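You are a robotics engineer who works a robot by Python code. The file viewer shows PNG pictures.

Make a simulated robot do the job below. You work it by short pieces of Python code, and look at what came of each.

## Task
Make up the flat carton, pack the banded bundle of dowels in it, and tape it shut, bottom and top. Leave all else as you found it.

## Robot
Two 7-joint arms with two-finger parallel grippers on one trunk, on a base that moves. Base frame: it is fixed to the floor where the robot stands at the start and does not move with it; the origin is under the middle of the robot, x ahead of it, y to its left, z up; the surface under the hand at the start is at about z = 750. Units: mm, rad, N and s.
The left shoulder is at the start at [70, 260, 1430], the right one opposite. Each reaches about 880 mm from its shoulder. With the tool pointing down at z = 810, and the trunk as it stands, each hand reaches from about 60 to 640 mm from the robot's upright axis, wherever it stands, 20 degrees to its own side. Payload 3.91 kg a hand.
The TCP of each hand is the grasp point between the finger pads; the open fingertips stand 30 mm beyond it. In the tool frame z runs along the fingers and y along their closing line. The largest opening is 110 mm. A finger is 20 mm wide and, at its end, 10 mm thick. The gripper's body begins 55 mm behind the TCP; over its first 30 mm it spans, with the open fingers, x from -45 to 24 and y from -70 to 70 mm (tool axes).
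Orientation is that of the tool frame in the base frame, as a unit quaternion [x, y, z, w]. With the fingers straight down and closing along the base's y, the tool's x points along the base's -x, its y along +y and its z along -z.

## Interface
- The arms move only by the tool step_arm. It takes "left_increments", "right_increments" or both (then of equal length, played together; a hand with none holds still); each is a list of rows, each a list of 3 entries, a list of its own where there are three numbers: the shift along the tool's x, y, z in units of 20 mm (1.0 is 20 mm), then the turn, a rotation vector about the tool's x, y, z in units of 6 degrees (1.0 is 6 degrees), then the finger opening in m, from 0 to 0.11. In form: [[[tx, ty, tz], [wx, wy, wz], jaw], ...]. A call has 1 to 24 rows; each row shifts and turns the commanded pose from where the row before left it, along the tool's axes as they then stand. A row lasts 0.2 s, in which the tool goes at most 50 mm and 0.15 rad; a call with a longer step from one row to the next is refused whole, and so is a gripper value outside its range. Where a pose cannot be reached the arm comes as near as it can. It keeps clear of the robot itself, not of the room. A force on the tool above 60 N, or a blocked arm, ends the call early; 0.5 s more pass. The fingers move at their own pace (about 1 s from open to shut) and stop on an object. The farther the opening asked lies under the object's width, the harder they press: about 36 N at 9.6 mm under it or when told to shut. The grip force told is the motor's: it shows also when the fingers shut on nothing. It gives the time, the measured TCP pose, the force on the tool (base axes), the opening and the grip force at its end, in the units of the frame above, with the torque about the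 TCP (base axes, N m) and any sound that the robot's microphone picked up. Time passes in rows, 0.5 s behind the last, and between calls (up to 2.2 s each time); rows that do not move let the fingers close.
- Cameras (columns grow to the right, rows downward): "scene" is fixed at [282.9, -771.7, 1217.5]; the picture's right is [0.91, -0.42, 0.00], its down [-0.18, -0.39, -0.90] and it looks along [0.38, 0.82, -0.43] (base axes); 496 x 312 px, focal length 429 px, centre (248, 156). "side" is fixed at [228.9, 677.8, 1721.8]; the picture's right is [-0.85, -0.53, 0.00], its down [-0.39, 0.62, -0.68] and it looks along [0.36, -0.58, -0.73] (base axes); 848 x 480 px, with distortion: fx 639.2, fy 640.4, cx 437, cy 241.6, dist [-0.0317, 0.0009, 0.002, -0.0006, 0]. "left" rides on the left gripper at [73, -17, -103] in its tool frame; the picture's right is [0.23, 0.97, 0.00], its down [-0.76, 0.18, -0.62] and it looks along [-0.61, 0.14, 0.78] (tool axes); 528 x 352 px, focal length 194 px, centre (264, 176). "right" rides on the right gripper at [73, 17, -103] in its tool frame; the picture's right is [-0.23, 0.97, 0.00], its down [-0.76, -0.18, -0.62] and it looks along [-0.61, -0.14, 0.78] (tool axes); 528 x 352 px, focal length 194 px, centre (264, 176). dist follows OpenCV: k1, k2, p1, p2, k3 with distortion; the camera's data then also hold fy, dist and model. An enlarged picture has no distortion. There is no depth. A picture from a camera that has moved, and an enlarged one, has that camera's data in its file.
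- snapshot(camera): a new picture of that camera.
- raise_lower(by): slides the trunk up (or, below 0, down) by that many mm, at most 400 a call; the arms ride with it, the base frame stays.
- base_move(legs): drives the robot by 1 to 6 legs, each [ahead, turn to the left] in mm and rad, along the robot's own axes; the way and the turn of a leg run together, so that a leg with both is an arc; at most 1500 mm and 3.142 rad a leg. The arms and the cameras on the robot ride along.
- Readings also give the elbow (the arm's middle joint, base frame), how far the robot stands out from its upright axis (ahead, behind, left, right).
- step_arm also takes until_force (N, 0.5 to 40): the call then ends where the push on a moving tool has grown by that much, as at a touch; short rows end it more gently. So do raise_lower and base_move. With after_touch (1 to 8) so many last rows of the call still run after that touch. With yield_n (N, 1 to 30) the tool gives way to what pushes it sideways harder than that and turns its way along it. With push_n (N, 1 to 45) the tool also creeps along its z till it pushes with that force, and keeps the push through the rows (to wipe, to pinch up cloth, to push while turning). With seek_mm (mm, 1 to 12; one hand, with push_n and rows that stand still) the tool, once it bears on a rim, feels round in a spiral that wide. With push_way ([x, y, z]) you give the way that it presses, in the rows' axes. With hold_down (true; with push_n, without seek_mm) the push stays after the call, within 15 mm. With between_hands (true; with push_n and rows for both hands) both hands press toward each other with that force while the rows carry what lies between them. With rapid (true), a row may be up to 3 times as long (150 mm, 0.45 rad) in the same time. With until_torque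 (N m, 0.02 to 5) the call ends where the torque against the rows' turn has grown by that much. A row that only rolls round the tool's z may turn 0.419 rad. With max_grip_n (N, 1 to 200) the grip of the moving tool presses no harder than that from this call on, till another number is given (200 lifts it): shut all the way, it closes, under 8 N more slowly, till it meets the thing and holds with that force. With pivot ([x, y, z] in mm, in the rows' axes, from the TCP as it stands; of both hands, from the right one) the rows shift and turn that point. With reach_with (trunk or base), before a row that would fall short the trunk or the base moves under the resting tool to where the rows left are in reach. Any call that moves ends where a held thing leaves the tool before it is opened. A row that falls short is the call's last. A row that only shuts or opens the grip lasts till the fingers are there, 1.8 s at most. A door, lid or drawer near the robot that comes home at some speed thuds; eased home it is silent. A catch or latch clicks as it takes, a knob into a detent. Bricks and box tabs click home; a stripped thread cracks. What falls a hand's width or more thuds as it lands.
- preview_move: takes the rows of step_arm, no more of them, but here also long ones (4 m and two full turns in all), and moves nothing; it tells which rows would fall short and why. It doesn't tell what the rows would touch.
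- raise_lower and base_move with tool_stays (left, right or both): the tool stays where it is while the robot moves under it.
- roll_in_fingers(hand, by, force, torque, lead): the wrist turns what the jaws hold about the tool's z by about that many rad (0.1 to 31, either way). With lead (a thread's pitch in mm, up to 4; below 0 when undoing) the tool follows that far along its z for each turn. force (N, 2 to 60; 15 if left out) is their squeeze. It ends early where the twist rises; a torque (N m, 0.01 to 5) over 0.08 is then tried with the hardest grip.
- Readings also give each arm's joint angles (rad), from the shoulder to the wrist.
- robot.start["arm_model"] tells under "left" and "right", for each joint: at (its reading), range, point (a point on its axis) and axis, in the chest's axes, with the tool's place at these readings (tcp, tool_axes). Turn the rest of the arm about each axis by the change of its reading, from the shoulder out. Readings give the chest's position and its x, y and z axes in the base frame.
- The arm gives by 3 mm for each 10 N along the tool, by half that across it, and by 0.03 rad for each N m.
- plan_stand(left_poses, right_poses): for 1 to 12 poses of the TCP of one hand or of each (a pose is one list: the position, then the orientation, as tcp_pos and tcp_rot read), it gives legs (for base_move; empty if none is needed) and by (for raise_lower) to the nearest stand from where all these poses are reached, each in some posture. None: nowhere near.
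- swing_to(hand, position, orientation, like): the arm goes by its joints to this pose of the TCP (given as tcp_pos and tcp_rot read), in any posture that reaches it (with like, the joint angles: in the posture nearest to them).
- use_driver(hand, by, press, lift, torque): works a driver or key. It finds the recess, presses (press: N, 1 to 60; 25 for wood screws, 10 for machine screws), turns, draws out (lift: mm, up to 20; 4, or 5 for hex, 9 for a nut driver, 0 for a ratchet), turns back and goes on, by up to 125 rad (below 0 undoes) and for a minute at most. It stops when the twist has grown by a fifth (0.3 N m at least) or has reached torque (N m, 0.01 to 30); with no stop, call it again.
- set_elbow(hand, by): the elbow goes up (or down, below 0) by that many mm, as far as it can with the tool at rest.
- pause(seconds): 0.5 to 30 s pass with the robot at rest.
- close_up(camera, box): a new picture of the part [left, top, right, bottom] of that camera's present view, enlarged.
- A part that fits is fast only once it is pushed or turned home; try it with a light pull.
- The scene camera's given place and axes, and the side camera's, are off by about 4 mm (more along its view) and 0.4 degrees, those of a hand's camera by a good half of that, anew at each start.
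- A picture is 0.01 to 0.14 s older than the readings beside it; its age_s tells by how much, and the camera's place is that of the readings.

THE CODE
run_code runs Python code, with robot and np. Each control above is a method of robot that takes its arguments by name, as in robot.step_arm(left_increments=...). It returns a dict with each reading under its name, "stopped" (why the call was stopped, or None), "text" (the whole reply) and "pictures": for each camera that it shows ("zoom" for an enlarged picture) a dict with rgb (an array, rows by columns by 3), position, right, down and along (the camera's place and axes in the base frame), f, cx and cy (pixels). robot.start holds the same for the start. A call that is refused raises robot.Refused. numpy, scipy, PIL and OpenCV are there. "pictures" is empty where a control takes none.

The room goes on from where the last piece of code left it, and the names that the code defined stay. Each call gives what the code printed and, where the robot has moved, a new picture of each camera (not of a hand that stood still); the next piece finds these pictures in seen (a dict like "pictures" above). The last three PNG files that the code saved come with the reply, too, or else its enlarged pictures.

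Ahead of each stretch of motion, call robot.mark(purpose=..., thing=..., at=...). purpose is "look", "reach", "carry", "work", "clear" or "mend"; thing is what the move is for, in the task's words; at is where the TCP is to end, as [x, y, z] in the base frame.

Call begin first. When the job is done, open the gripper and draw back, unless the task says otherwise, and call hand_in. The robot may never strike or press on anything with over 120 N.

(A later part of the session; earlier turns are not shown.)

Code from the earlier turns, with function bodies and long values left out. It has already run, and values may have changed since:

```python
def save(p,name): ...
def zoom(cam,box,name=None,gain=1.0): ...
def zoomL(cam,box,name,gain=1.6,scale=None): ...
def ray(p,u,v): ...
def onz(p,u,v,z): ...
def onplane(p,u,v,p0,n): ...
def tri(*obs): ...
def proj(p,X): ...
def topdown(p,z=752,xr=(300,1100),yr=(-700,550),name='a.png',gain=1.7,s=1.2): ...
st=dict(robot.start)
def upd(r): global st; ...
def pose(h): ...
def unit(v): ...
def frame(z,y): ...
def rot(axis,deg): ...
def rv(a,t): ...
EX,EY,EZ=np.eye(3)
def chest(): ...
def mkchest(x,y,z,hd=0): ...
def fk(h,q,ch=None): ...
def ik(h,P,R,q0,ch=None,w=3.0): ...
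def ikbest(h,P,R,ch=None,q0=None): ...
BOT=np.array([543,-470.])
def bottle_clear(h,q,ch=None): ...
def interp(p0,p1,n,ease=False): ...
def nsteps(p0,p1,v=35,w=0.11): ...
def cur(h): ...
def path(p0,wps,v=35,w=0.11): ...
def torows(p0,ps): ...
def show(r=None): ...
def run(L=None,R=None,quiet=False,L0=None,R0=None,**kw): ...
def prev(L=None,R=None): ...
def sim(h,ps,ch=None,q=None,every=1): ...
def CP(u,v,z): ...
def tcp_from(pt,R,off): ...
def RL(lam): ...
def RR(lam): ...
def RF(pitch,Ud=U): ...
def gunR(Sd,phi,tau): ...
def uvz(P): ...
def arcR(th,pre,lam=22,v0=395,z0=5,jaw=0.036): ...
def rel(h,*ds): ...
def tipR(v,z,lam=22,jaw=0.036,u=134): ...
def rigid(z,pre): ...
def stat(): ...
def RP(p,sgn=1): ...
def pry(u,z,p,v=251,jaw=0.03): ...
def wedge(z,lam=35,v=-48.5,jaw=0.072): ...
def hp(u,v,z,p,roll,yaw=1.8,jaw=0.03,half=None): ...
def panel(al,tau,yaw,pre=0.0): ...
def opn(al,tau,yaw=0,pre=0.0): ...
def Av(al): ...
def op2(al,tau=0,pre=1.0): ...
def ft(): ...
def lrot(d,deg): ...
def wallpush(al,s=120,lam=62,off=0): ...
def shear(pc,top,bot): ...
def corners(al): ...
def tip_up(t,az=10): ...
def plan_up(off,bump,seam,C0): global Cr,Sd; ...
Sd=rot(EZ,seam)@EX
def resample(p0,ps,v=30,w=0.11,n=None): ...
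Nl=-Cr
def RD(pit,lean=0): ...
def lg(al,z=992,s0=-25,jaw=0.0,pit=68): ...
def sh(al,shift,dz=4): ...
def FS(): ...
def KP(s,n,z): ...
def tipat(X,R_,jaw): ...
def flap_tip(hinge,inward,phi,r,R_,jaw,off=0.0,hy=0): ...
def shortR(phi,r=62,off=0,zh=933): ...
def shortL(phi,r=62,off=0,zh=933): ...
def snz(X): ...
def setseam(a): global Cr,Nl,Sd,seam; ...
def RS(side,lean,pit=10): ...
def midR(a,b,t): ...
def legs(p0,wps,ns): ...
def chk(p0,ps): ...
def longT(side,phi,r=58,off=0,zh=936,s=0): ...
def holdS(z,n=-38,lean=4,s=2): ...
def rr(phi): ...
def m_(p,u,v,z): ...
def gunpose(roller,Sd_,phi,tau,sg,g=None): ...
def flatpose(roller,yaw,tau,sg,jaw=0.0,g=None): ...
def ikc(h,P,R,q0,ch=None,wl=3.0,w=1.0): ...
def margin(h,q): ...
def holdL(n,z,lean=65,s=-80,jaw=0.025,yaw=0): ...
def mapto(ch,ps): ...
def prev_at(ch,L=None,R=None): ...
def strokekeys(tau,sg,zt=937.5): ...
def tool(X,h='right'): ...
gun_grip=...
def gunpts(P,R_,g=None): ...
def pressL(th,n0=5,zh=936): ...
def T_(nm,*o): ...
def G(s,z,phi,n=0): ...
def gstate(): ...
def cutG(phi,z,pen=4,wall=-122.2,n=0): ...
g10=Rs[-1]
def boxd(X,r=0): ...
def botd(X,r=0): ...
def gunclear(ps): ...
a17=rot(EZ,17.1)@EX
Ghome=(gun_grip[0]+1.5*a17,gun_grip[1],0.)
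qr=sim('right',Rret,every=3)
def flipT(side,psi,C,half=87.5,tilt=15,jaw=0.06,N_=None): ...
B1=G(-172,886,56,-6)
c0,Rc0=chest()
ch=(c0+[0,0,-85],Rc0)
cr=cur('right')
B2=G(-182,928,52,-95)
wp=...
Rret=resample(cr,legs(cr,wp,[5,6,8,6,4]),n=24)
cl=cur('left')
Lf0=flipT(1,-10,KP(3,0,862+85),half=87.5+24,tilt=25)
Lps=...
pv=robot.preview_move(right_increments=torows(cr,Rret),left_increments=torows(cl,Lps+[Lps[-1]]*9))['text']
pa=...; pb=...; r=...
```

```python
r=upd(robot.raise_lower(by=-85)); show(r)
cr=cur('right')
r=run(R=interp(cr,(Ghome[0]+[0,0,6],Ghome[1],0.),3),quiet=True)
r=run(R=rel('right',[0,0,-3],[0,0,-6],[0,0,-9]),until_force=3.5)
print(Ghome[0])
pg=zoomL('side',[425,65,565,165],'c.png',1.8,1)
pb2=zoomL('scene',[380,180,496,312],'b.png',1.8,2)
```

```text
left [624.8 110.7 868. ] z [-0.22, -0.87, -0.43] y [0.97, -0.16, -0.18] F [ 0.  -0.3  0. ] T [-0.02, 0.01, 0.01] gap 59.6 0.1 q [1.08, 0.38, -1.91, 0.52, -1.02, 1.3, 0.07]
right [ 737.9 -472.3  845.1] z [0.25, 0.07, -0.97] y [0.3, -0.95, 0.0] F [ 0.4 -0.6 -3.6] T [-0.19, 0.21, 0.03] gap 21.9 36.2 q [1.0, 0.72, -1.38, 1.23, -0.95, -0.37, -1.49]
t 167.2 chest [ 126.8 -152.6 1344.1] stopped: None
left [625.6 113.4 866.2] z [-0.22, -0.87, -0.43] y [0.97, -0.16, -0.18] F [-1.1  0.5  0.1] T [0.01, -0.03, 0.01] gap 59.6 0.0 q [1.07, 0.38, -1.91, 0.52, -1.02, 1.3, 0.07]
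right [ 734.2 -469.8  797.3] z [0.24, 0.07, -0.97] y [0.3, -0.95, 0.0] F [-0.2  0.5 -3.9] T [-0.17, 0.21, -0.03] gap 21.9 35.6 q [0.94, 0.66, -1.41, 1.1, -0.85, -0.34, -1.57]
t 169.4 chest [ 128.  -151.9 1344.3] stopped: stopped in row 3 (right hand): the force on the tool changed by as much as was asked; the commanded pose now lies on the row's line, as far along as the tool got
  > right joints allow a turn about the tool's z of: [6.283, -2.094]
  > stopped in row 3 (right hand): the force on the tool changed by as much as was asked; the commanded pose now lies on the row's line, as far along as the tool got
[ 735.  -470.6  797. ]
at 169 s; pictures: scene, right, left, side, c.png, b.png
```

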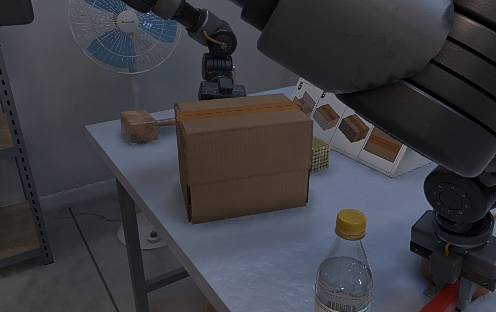

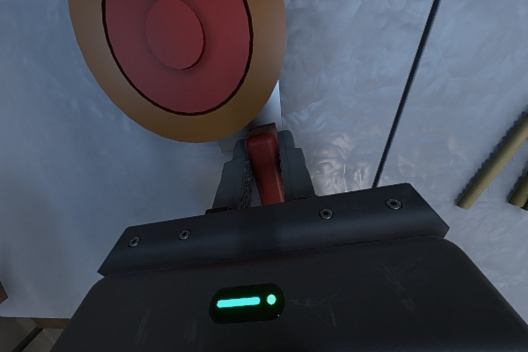

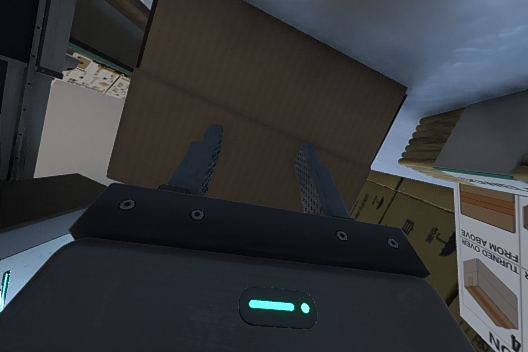

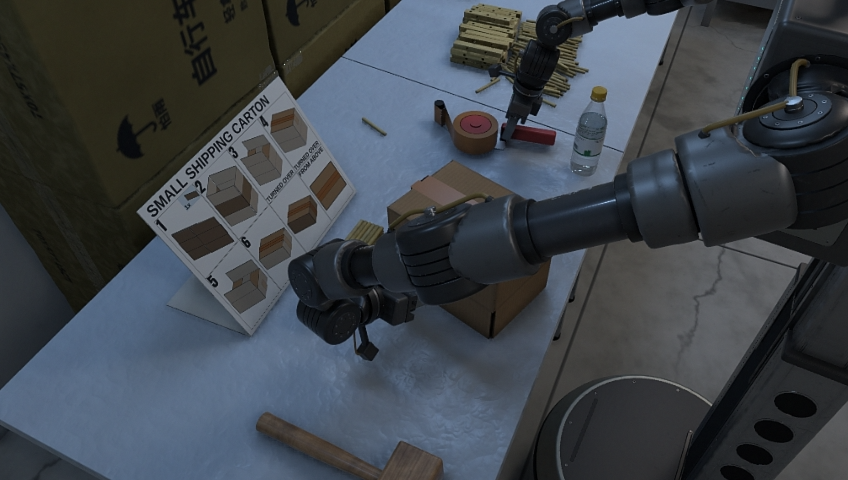

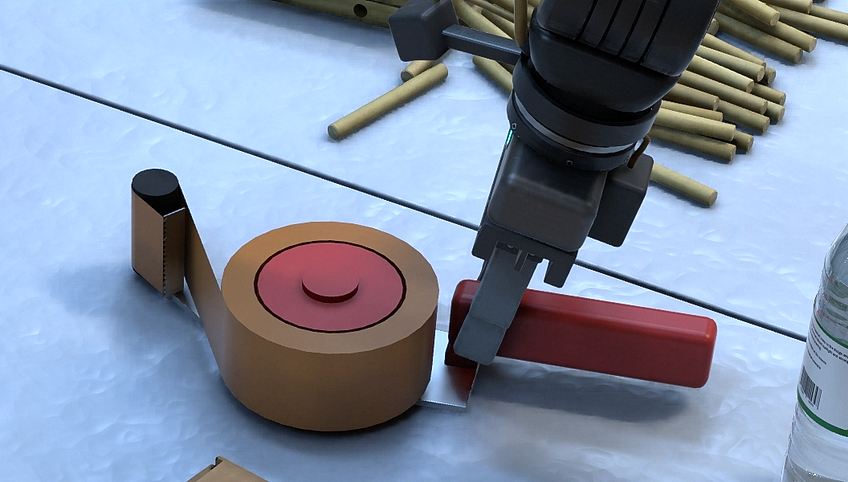

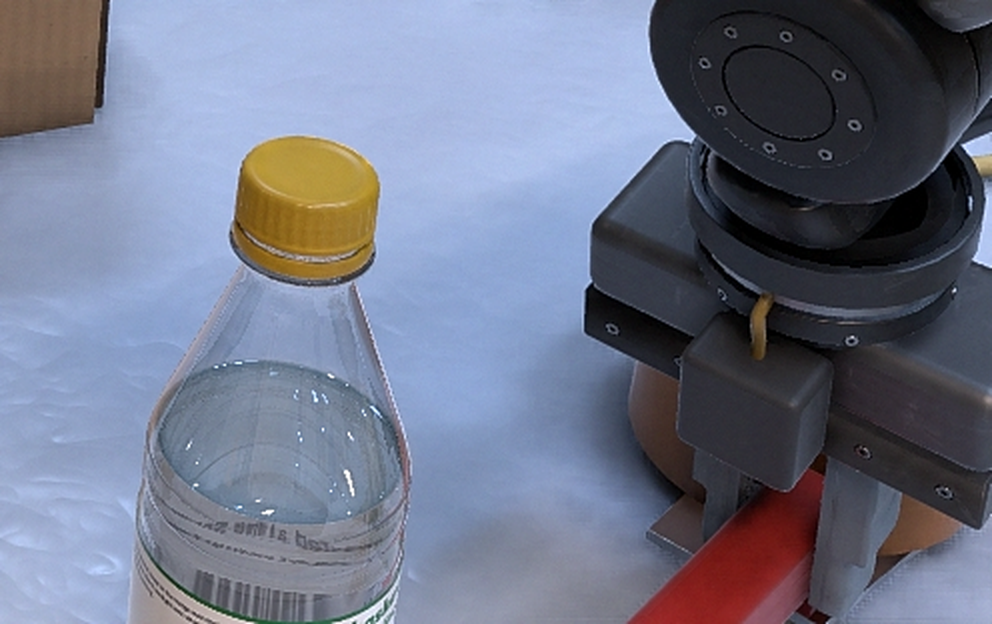

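```python
gun_down=cur('right')
nr=T_('near right',(pa,1022,494),(pb,318,485)); nl=T_('near left',(pa,802,694),(pb,275,360))
print('far right',m_(pb,862,427,937)[1],'bot',m_(pb,352,868,750)[1],m_(pb,833,790,750)[1],m_(pa,772,922,750)[1])
print('(before: far right',snz(np.array([697.2,-135.7,938.8])+4.3*Nl),'near right',snz(np.array([461.9,-98,936.8])+4.3*Nl),m_(pb,848,423,937)[1],m_(pb,343,862,750)[1],m_(pb,822,787,750)[1])
```

```text
near right [ 464.9 -102.5  937.7] [-119.   -95.4  937.7] [0.5, 0.5]
near left [495.8  66.4 934.8] [-116.5   76.3  934.8] [0.4, 0.4]
far right [119.6 -89.1 937. ] bot [-114.7  -91.5  750. ] [118.7 -86.5 750. ] [-112.2   75.5  750. ]
(before: far right [115.6 -85.3 938.8] near right [-122.7  -87.2  936.8] [115.6 -82.9 937. ] [-117.9  -85.7  750. ] [114.6 -82.6 750. ]
at 169 s; pictures: none, as the robot has not moved
```

```python
Cc=KP(3.7,-7.5,0); setseam(-9.1); print(Cc)
TL={1:25,-1:40}
def FT(side,psi,z,half,s=0,n=0): return flipT(side,psi,KP(s,n,z),half=half,tilt=TL[side])
cr=cur('right'); o0=(cr[0]+[0,0,-1.],cr[1],0.055)
Rf0=FT(-1,-10,864,87.5+12)
wp=[(cr[0]-cr[1][:,2]*62,cr[1],0.055),(np.array([700,-370,915.]),midR(cr[1],Rf0[1],0.3),0.06),(np.array([625,-215,935.]),midR(cr[1],Rf0[1],0.8),0.06),FT(-1,-10,895,87.5+20),Rf0]
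Rap=resample(o0,legs(o0,wp,[3,6,8,4,2]),v=30,w=0.115); print(len(Rap))
q=sim('right',Rap,every=2)
print([round(min(boxd(p[0]+p[1]@np.array(o),r_) for o,r_ in [([80,17,-112],25),([0,35,25],10),([0,-35,25],10),([-45,0,-60],10),([-20,62,-60],8),([-20,-62,-60],8),([20,62,-60],8),([20,-62,-60],8)])) for p in Rap])
fk_=[(-10,868),(-10,884),(-9,904),(-5,926),(2,948),(10,966),(20,982),(35,998),(55,1012),(80,1020),(105,1020),(125,1010),(142,992),(155,968),(164,938),(169,905),(170,872),(170,845)]
def fpath(side,half): 
    ps=[]; last=(-10,862)
    for k in fk_:
        n=int(np.ceil(max(abs(k[0]-last[0])/5.2,abs(k[1]-last[1])/24)))
        for t in np.linspace(0,1,n+1)[1:]: ps.append(FT(side,last[0]+(k[0]-last[0])*t,last[1]+(k[1]-last[1])*t,half))
        last=k
    return ps
FL,FR=fpath(1,83),fpath(-1,83); print(len(FL)); chk(FT(-1,-10,862,83),FR)
sim('right',FR,q=q,every=4); sim('left',FL,every=6)
prev(L=[FT(1,-10,862,99)]*len(Rap)+FL,R=Rap+FR)
```

```text
[600.5 -36.2   0. ]
24
r 0 [ 727.3 -471.8  824.5] err 0.0 [0.96, 0.71, -1.39, 1.22, -0.91, -0.37, -1.5] elb [ 483.2 -613.6 1172.5] bottle 75
r 2 [ 716.7 -460.2  865.1] err 0.0 [1.0, 0.74, -1.35, 1.35, -1.07, -0.39, -1.3] elb [ 486.  -623.3 1189.7] bottle 83
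r 4 [ 710.5 -426.7  883.6] err 0.0 [1.03, 0.68, -1.29, 1.33, -1.22, -0.33, -1.04] elb [ 501.6 -603.8 1191.7] bottle 91
r 6 [ 704.3 -393.2  902.2] err 0.0 [1.05, 0.63, -1.24, 1.31, -1.33, -0.27, -0.8] elb [ 514.1 -585.4 1193.1] bottle 91
r 8 [ 695.5 -360.8  916.2] err 0.0 [1.05, 0.58, -1.18, 1.3, -1.39, -0.21, -0.57] elb [ 521.1 -570.6 1190.5] bottle 86
r 10 [ 681.1 -330.9  920. ] err 0.0 [1.02, 0.56, -1.12, 1.32, -1.42, -0.16, -0.35] elb [ 519.8 -562.2 1179.5] bottle 80
r 12 [ 666.6 -301.   923.9] err 0.0 [0.97, 0.54, -1.06, 1.35, -1.41, -0.12, -0.13] elb [ 514.7 -556.6 1165.5] bottle 82
r 14 [ 652.1 -271.1  927.8] err 0.0 [0.91, 0.52, -0.99, 1.4, -1.39, -0.1, 0.09] elb [ 505.8 -552.7 1148.3] bottle 94
r 16 [ 637.7 -241.2  931.6] err 0.0 [0.84, 0.5, -0.92, 1.47, -1.35, -0.1, 0.31] elb [ 493.  -549.2 1128.3] bottle 112
r 18 [ 622.5 -212.3  933.7] err 0.0 [0.75, 0.49, -0.86, 1.55, -1.29, -0.13, 0.53] elb [ 475.5 -545.4 1105.2] bottle 94
r 20 [ 601.9 -190.7  923.5] err 0.0 [0.63, 0.47, -0.8, 1.62, -1.19, -0.17, 0.69] elb [ 445.9 -544.7 1076.2] bottle 67
r 22 [ 582.5 -169.4  911. ] err 0.0 [0.5, 0.45, -0.75, 1.68, -1.09, -0.23, 0.82] elb [ 412.9 -539.5 1048.6] bottle 44
r 23 [ 583.6 -162.2  882.7] err 0.0 [0.48, 0.42, -0.78, 1.59, -1.04, -0.22, 0.73] elb [ 408.4 -528.9 1041.1] bottle 28
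[258, 261, 248, 233, 220, 206, 192, 179, 168, 154, 140, 126, 114, 101, 89, 77, 65, 53, 43, 36, 29, 22, 15, 8]
46
max step 22 mm 0.106 rad
r 0 [ 586.2 -145.9  886.7] err 0.0 [0.5, 0.39, -0.79, 1.57, -1.04, -0.25, 0.74] elb [ 414.6 -516.3 1040.3] bottle 32
r 4 [ 583.5 -145.3  956.3] err 0.0 [0.55, 0.43, -0.77, 1.84, -1.1, -0.4, 0.89] elb [ 426.4 -530.  1053.8] bottle 69
r 8 [ 578.2 -144.8  992.1] err 0.0 [0.5, 0.45, -0.76, 2.05, -0.99, -0.61, 0.73] elb [ 411.3 -539.9 1047.7] bottle 84
r 12 [ 573.6 -145.3 1011.3] err 0.0 [0.3, 0.46, -0.7, 2.14, -0.67, -0.66, 0.15] elb [ 351.7 -546.7 1018.8] bottle 91
r 16 [ 573.1 -146.6 1018.7] err 0.0 [0.17, 0.46, -0.66, 2.09, -0.45, -0.38, -0.4] elb [ 308.4 -552.2 1006.2] bottle 81
r 20 [ 577.3 -147.7 1019.8] err 0.0 [0.22, 0.5, -0.68, 1.94, -0.46, 0.01, -0.76] elb [ 322.9 -563.5 1015.7] bottle 45
r 24 [ 584.3 -148.4 1020.2] err 0.0 [0.39, 0.54, -0.78, 1.77, -0.58, 0.3, -1.06] elb [ 375.7 -570.8 1041.8] bottle 30
r 28 [ 590.3 -149.7 1018.7] err 0.0 [0.62, 0.56, -0.93, 1.66, -0.73, 0.41, -1.37] elb [ 434.9 -571.6 1082.2] bottle 58
r 32 [ 592.6 -149.2 1010.5] err 0.0 [0.78, 0.56, -1.06, 1.65, -0.84, 0.34, -1.61] elb [ 473.1 -567.6 1116.8] bottle 96
r 36 [ 591.1 -147.7  991. ] err 0.0 [0.85, 0.56, -1.15, 1.71, -0.86, 0.15, -1.79] elb [ 487.8 -564.7 1132.5] bottle 112
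r 40 [ 587.3 -146.2  939.8] err 0.0 [0.81, 0.55, -1.24, 1.73, -0.77, -0.08, -2.04] elb [ 478.7 -561.  1118.7] bottle 89
r 44 [ 586.2 -145.9  877.2] err 0.0 [0.73, 0.51, -1.29, 1.59, -0.66, -0.08, -2.23] elb [ 462.9 -548.9 1094.1] bottle 48
r 45 [ 586.2 -145.9  863.7] err 0.0 [0.72, 0.5, -1.3, 1.55, -0.65, -0.07, -2.26] elb [ 460.2 -544.9 1089.4] bottle 40
l 0 [620.5  75.3 880.3] err 0.1 [1.03, 0.45, -1.63, 0.71, -1.11, 1.04, 0.09] elb [ 473.5  268.  1160.4] bottle 523
l 6 [617.1  75.8 969.5] err 0.0 [0.94, 0.74, -1.22, 1.32, -1.03, 0.69, 0.21] elb [ 411.6  361.5 1175.5] bottle 532
l 12 [ 612.5   76.9 1006.6] err 0.0 [0.81, 0.86, -1.11, 1.53, -0.76, 0.68, -0.06] elb [ 364.4  394.1 1168.9] bottle 541
l 18 [ 613.5   77.  1017.5] err 0.0 [0.81, 0.83, -1.19, 1.43, -0.61, 0.94, -0.55] elb [ 370.1  386.9 1163.7] bottle 543
l 24 [ 619.5   75.5 1020.1] err 0.0 [1.04, 0.73, -1.56, 1.22, -0.51, 1.28, -1.08] elb [ 425.6  358.9 1192.3] bottle 542
l 30 [ 624.5   75.2 1014.3] err 0.0 [1.26, 0.64, -1.94, 1.14, -0.31, 1.38, -1.51] elb [ 467.7  335.2 1235.8] bottle 542
l 36 [623.8  75.  985.7] err 0.0 [1.35, 0.63, -2.15, 1.21, -0.15, 1.21, -1.85] elb [ 476.1  333.8 1257.7] bottle 535
l 42 [620.6  75.2 900.8] err 0.0 [1.22, 0.58, -2.21, 1.1, 0.02, 1.08, -2.14] elb [ 470.9  317.7 1212.5] bottle 524
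l 45 [620.5  75.3 857.3] err 0.0 [1.1, 0.5, -2.18, 0.92, 0.05, 1.15, -2.16] elb [ 467.5  292.3 1173.6] bottle 523
every row is in reach
at 169 s; pictures: scene, side
```

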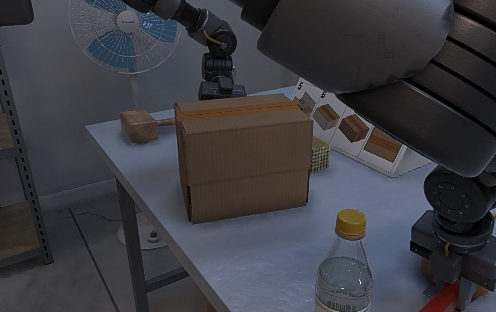

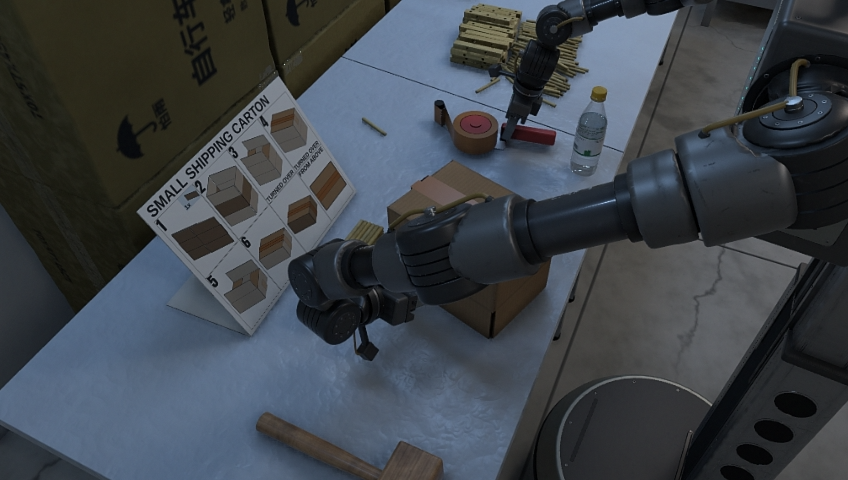

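```python
robot.mark(purpose='clear',thing='tape gun',at=wp[0][0].tolist())
r=run(R=[o0,o0,o0]+Rap[:2],quiet=True)
robot.mark(purpose='reach',thing='carton (to turn it over)',at=Rf0[0].tolist())
cl=cur('left'); Lf1=FT(1,-10,862,87.5+12)
r=run(R=Rap[2:-1],R0=Rap[1],L=interp(cl,Lf1,len(Rap)-3))
print('bottle',bottle_clear('right',np.array(st['right_joint angles'])))
sim('right',[FT(-1,-10,862,92)])
pb=zoomL('scene',[130,0,496,312],'b.png',1.7,2)
```

```text
left [623.4  88.  874.9] z [-0.22, -0.89, -0.41] y [0.97, -0.15, -0.18] F [ 0.1 -0.5  0. ] T [-0.01, -0.01, -0.02] gap 59.6 0.1 q [1.05, 0.39, -1.76, 0.57, -1.12, 1.19, 0.02]
right [ 582.  -168.5  910.2] z [0.02, 0.78, -0.62] y [-0.97, 0.16, 0.18] F [-0.7  0.1  0.4] T [0.0, 0.02, 0.03] gap 59.9 0.1 q [0.65, 0.55, -1.05, 1.7, -0.85, -0.14, 0.92]
t 176.2 chest [ 126.3 -152.1 1344.4] stopped: None
  > left joints allow a turn about the tool's z of: [5.061, -3.142]
  > right joints allow a turn about the tool's z of: [2.269, -4.189]
bottle 58.01486699521533
r 0 [ 584.8 -154.8  880.7] err 0.0 [0.63, 0.49, -1.08, 1.59, -0.81, -0.13, 0.84] elb [ 439.7 -547.4 1073.9] bottle 40
at 176 s; pictures: scene, right, left, side, b.png
```

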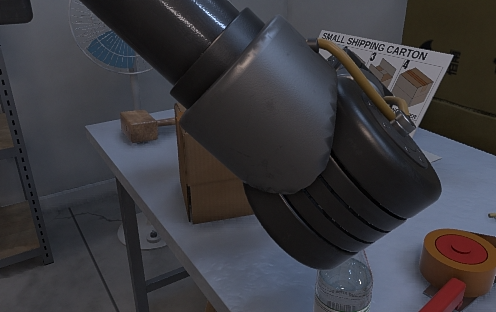

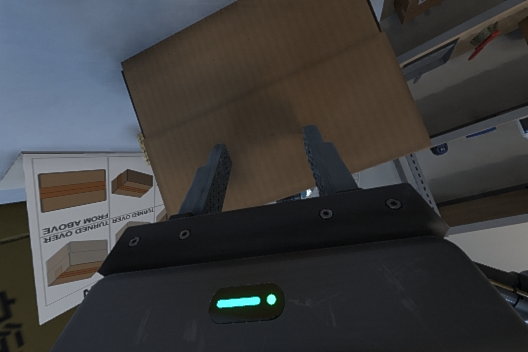

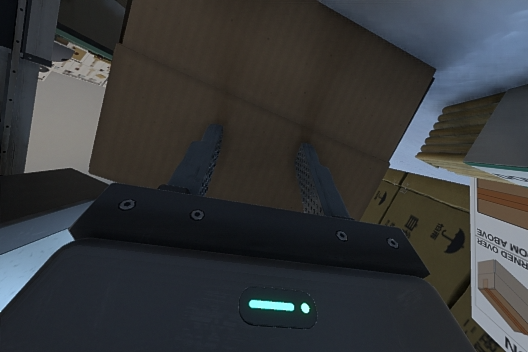

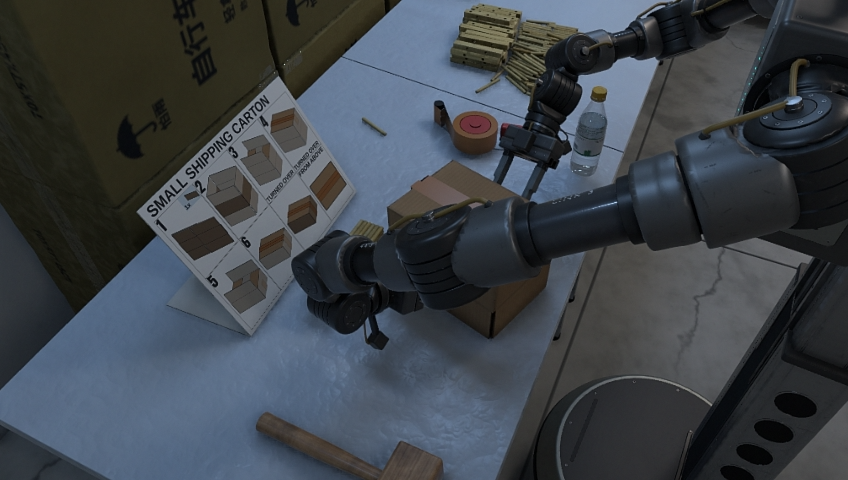

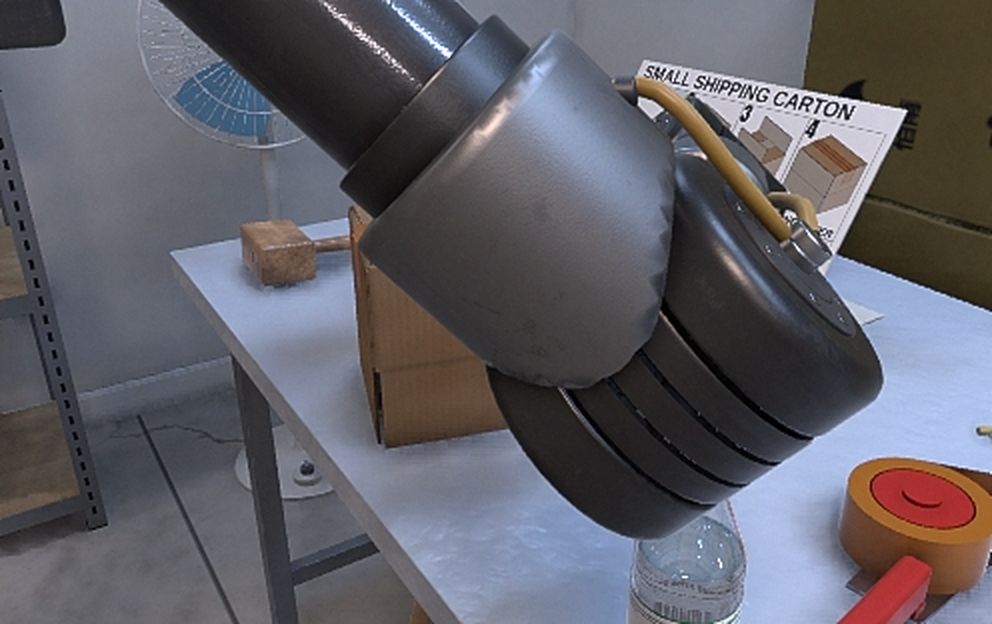

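```python
ZA=865
cl,cr=cur('left'),cur('right')
Ls=legs(cl,[FT(1,-10,ZA,93),FT(1,-10,ZA,82.5)],[3,4]); Rs=legs(cr,[FT(-1,-10,ZA,93),FT(-1,-10,ZA,82.5)],[3,4])
r=run(L=Ls,R=Rs); fl0,fr0=Ls[-1],Rs[-1]
def fstate():
    for h in ('left','right'):
        P,R_=pose(h); F=np.array(st[h+'_force']); print(h,'tip',snz(P+30*R_[:,2]),'F',np.array([F@Sd,F@Nl,F[2]]),'T',st[h+'_wrist_torque'])
    print('bottle %.0f'%bottle_clear('right',np.array(st['right_joint angles'])))
fstate()
pl=zoomL('left',[0,0,528,352],'a.png',1.8,2); pr=zoomL('right',[0,0,528,352],'b.png',1.8,2)
```

```text
left [622.8  84.2 877.5] z [-0.21, -0.88, -0.42] y [0.97, -0.15, -0.17] F [ 4.3 15.2 -0.1] T [0.1, 0.0, 0.2] gap 59.9 1.2 q [1.04, 0.41, -1.66, 0.61, -1.18, 1.09, -0.0]
right [ 586.4 -151.5  883.7] z [0.01, 0.78, -0.63] y [-0.98, 0.15, 0.17] F [ -4.1 -14.1   3.6] T [-0.07, -0.01, 0.14] gap 59.8 0.4 q [0.64, 0.48, -1.08, 1.59, -0.83, -0.13, 0.84]
t 177.9 chest [ 126.  -151.9 1344.4] stopped: None
  > left joints allow a turn about the tool's z of: [4.538, -3.316]
  > right joints allow a turn about the tool's z of: [2.443, -4.363]
left tip [  1.   95.2 865. ] F [ 1.8 15.7 -0.1] T [0.1, 0.0, 0.2]
right tip [  0.9 -93.  864.8] F [ -1.8 -14.6   3.6] T [-0.07, -0.01, 0.14]
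bottle 43
at 178 s; pictures: scene, right, left, side, a.png, b.png
```

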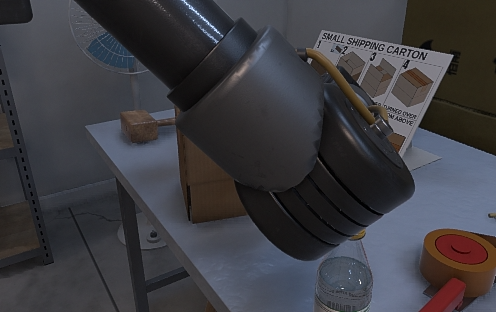

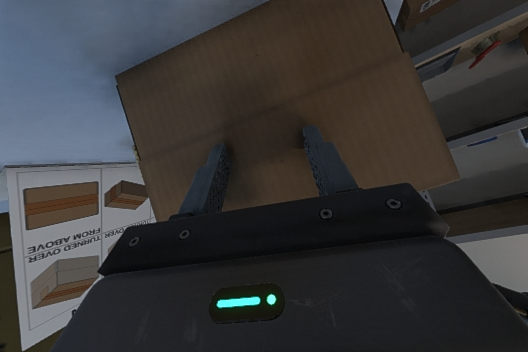

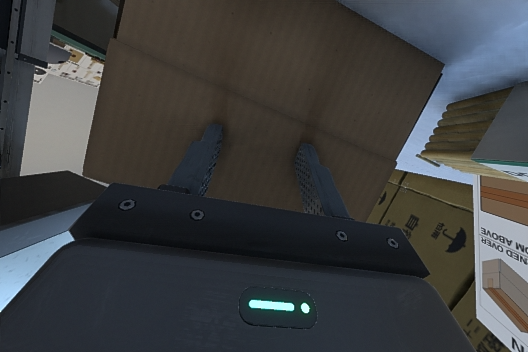

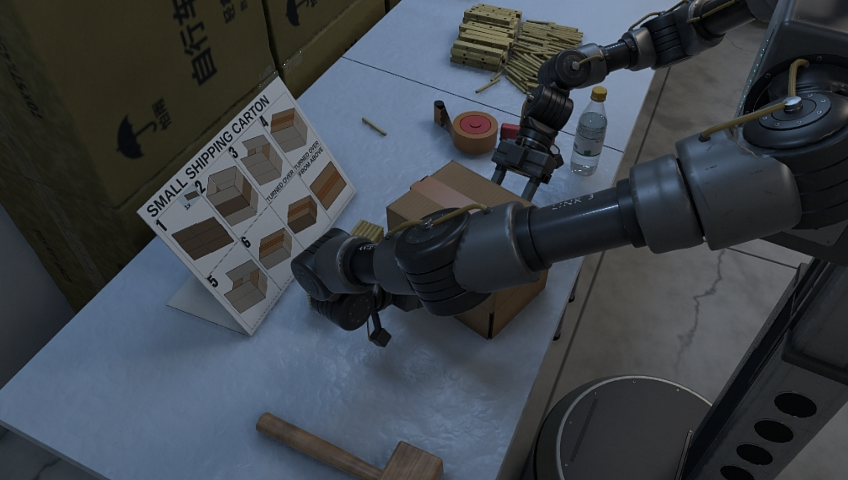

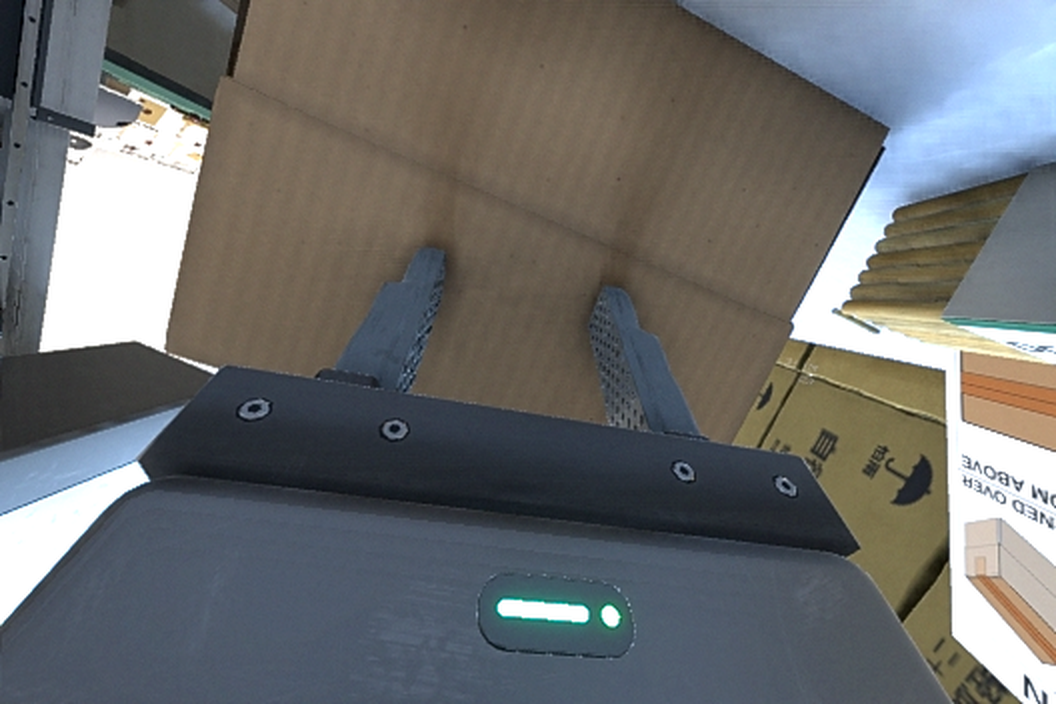

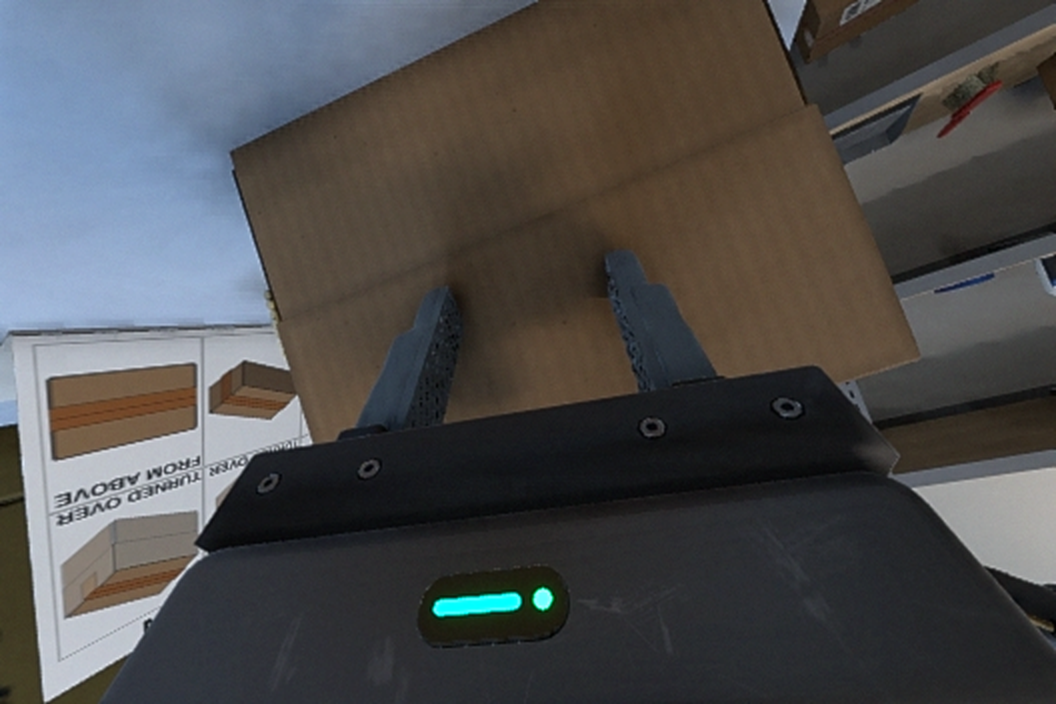

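```python
def flipT(side,psi,C,half=87.5,tilt=15,jaw=0.06,N_=None):
    N_=Nl if N_ is None else N_; S_=np.cross(N_,EZ); l=np.radians(90-tilt*np.cos(np.radians(psi)))
    R_=rot(-N_,psi)@frame(-side*N_*np.sin(l)-EZ*np.cos(l),side*S_)
    return tipat(np.array(C)+side*N_*(half+10*abs(np.cos(l))),R_,jaw)
HF={1:81.25,-1:80.6}
def fpath(side,keys,last):
    ps=[]
    for k in keys:
        n=int(np.ceil(max(abs(k[0]-last[0])/5.6,abs(k[1]-last[1])/26)))
        for t in np.linspace(0,1,n+1)[1:]:
            v=np.array(last)+(np.array(k)-np.array(last))*t; ps.append(FT(side,v[0],v[1],HF[side],n=v[2]))
        last=k
    return ps
k1=[(-10,871,0),(-10,886,0),(-9,906,1),(-5,928,2),(0.5,948,4),(11.5,972,8),(22.5,990,12),(39,1008,17),(55.5,1020,21),(77.5,1028,24)]
k2=[(105,1028,24),(127,1015,19),(143.5,994,13),(154.5,970,8),(164,938,4),(169,905,1),(170,880,0),(170,858,0),(170,842,0)]
FL1,FR1=fpath(1,k1,(-10,ZA,0)),fpath(-1,k1,(-10,ZA,0)); FL2,FR2=fpath(1,k2,k1[-1]),fpath(-1,k2,k1[-1])
print(len(FL1),len(FL2)); chk(fl0,FL1+FL2); chk(fr0,FR1+FR2)
robot.mark(purpose='carry',thing='carton (turn it over)',at=FR2[-1][0].tolist())
r=run(L=FL1,R=FR1,L0=fl0,R0=fr0); fstate()
sim('right',FR2,every=3)
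pl=zoomL('left',[0,0,528,352],'a.png',1.8,1); pr=zoomL('right',[0,0,528,352],'b.png',1.8,1)
```

```text
19 21
max step 25 mm 0.105 rad
max step 25 mm 0.117 rad
left [ 620.3  106.8 1028.7] z [-0.07, -1.0, -0.01] y [0.21, -0.03, 0.98] F [ 2.5 15.1 -0.6] T [-0.13, 0.03, -0.09] gap 60.2 0.2 q [0.93, 0.82, -1.31, 1.27, -0.68, 1.17, -0.86]
right [ 581.5 -128.1 1028.7] z [0.3, 0.95, -0.03] y [-0.21, 0.03, -0.98] F [ -3.4 -14.9  -1.3] T [0.09, -0.11, 0.02] gap 59.8 0.2 q [0.43, 0.58, -1.02, 1.92, -0.19, 0.03, -0.7]
t 182.2 chest [ 128.2 -152.5 1344.1] stopped: None
  > left joints allow a turn about the tool's z of: [3.491, -4.363]
  > right joints allow a turn about the tool's z of: [3.84, -2.443]
left tip [  -0.3  114.4 1028.3] F [ 0.1 15.3 -0.6] T [-0.13, 0.03, -0.09]
right tip [   0.1  -64.1 1027.7] F [ -1.  -15.3  -1.3] T [0.09, -0.11, 0.02]
bottle 52
r 0 [ 584.2 -122.  1028.3] err 0.0 [0.46, 0.57, -1.04, 1.87, -0.21, 0.11, -0.78] elb [ 390.2 -577.5 1053.3] bottle 47
r 3 [ 590.  -123.2 1028.6] err 0.0 [0.62, 0.58, -1.13, 1.75, -0.32, 0.33, -1.01] elb [ 430.5 -577.  1081.3] bottle 47
r 6 [ 594.2 -127.  1025.5] err 0.0 [0.79, 0.58, -1.24, 1.68, -0.45, 0.43, -1.24] elb [ 471.  -573.8 1118.1] bottle 77
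r 9 [ 595.4 -131.4 1017.2] err 0.0 [0.94, 0.58, -1.35, 1.67, -0.56, 0.38, -1.46] elb [ 500.8 -569.6 1153.5] bottle 115
r 12 [ 593.2 -136.8  996.5] err 0.0 [1.03, 0.57, -1.45, 1.72, -0.61, 0.22, -1.66] elb [ 514.5 -567.4 1173.8] bottle 135
r 15 [ 588.7 -142.   955.9] err 0.0 [1.01, 0.57, -1.53, 1.76, -0.57, 0.0, -1.87] elb [ 511.6 -566.2 1167.7] bottle 120
r 18 [ 586.3 -145.4  898.7] err 0.0 [0.93, 0.55, -1.58, 1.68, -0.47, -0.05, -2.06] elb [ 498.3 -558.7 1141.3] bottle 78
r 20 [ 586.3 -145.4  860.7] err 0.0 [0.88, 0.51, -1.6, 1.56, -0.42, -0.0, -2.13] elb [ 490.9 -547.2 1123.6] bottle 51
at 182 s; pictures: scene, right, left, side, a.png, b.png
```

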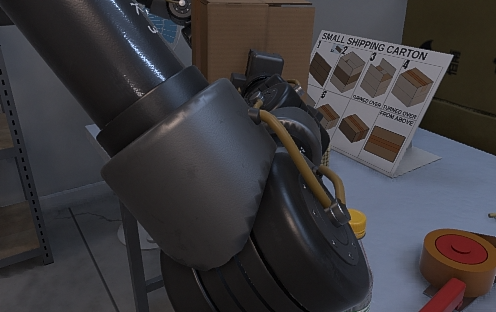

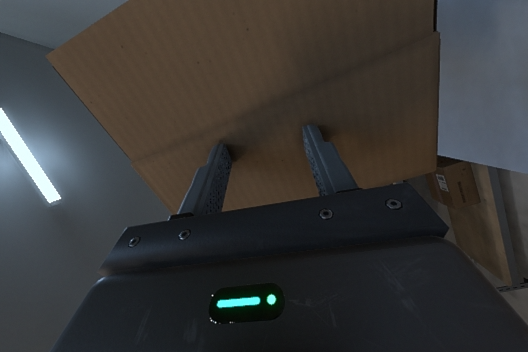

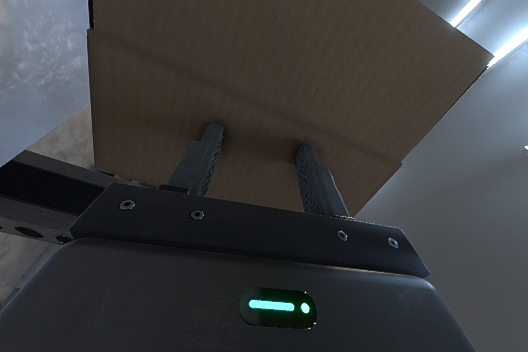

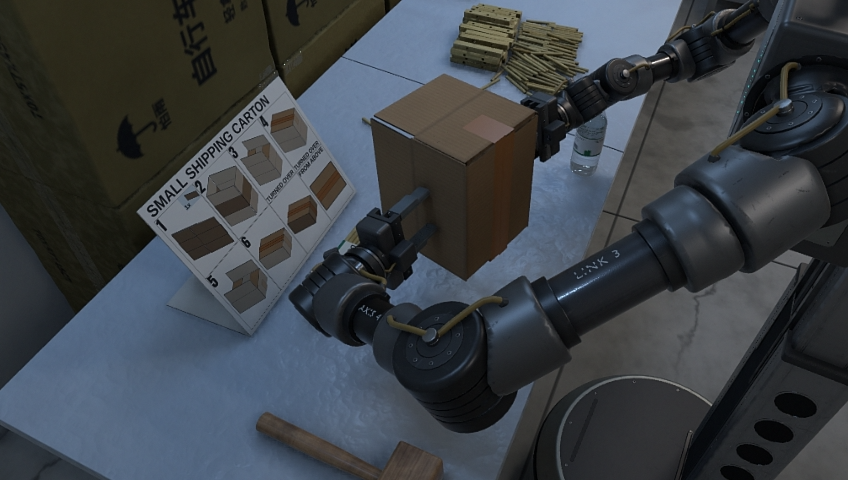

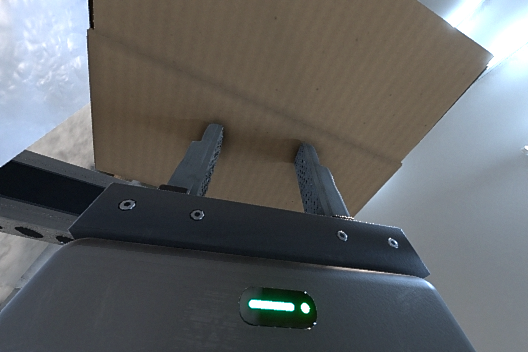

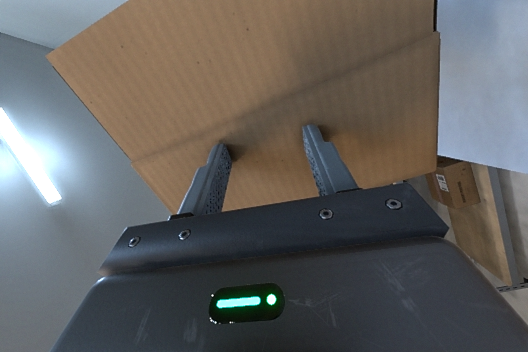

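```python
pz=zoomL('side',[350,60,560,290],'c.png',2.0,2)
r=run(L=FL2,R=FR2,L0=FL1[-1],R0=FR1[-1]); fstate()
pa=zoomL('side',[370,80,650,350],'a.png',1.7,2)
pb=zoomL('scene',[150,20,420,240],'b.png',1.7,2)
```

```text
left [620.4  81.9 854.2] z [-0.21, -0.89, -0.41] y [-0.97, 0.15, 0.17] F [ 1.9 12.  -0.7] T [0.08, 0.06, -0.03] gap 60.2 0.1 q [1.1, 0.5, -2.19, 0.89, 0.06, 1.17, -2.16]
right [ 586.4 -153.5  859.4] z [0.01, 0.78, -0.63] y [0.97, -0.16, -0.17] F [ -2.6 -12.3  -1. ] T [-0.14, -0.05, 0.05] gap 59.8 0.5 q [0.87, 0.52, -1.58, 1.57, -0.45, -0.0, -2.14]
t 187.0 chest [ 127.  -151.2 1344.4] stopped: None
  > left joints allow a turn about the tool's z of: [1.745, -6.283]
  > right joints allow a turn about the tool's z of: [5.76, -1.222]
left tip [ -1.1  92.5 841.8] F [-0.  12.1 -0.7] T [0.08, 0.06, -0.03]
right tip [  1.4 -95.1 840.5] F [ -0.6 -12.6  -1. ] T [-0.14, -0.05, 0.05]
bottle 51
at 187 s; pictures: scene, right, left, side, c.png, a.png, b.png
```

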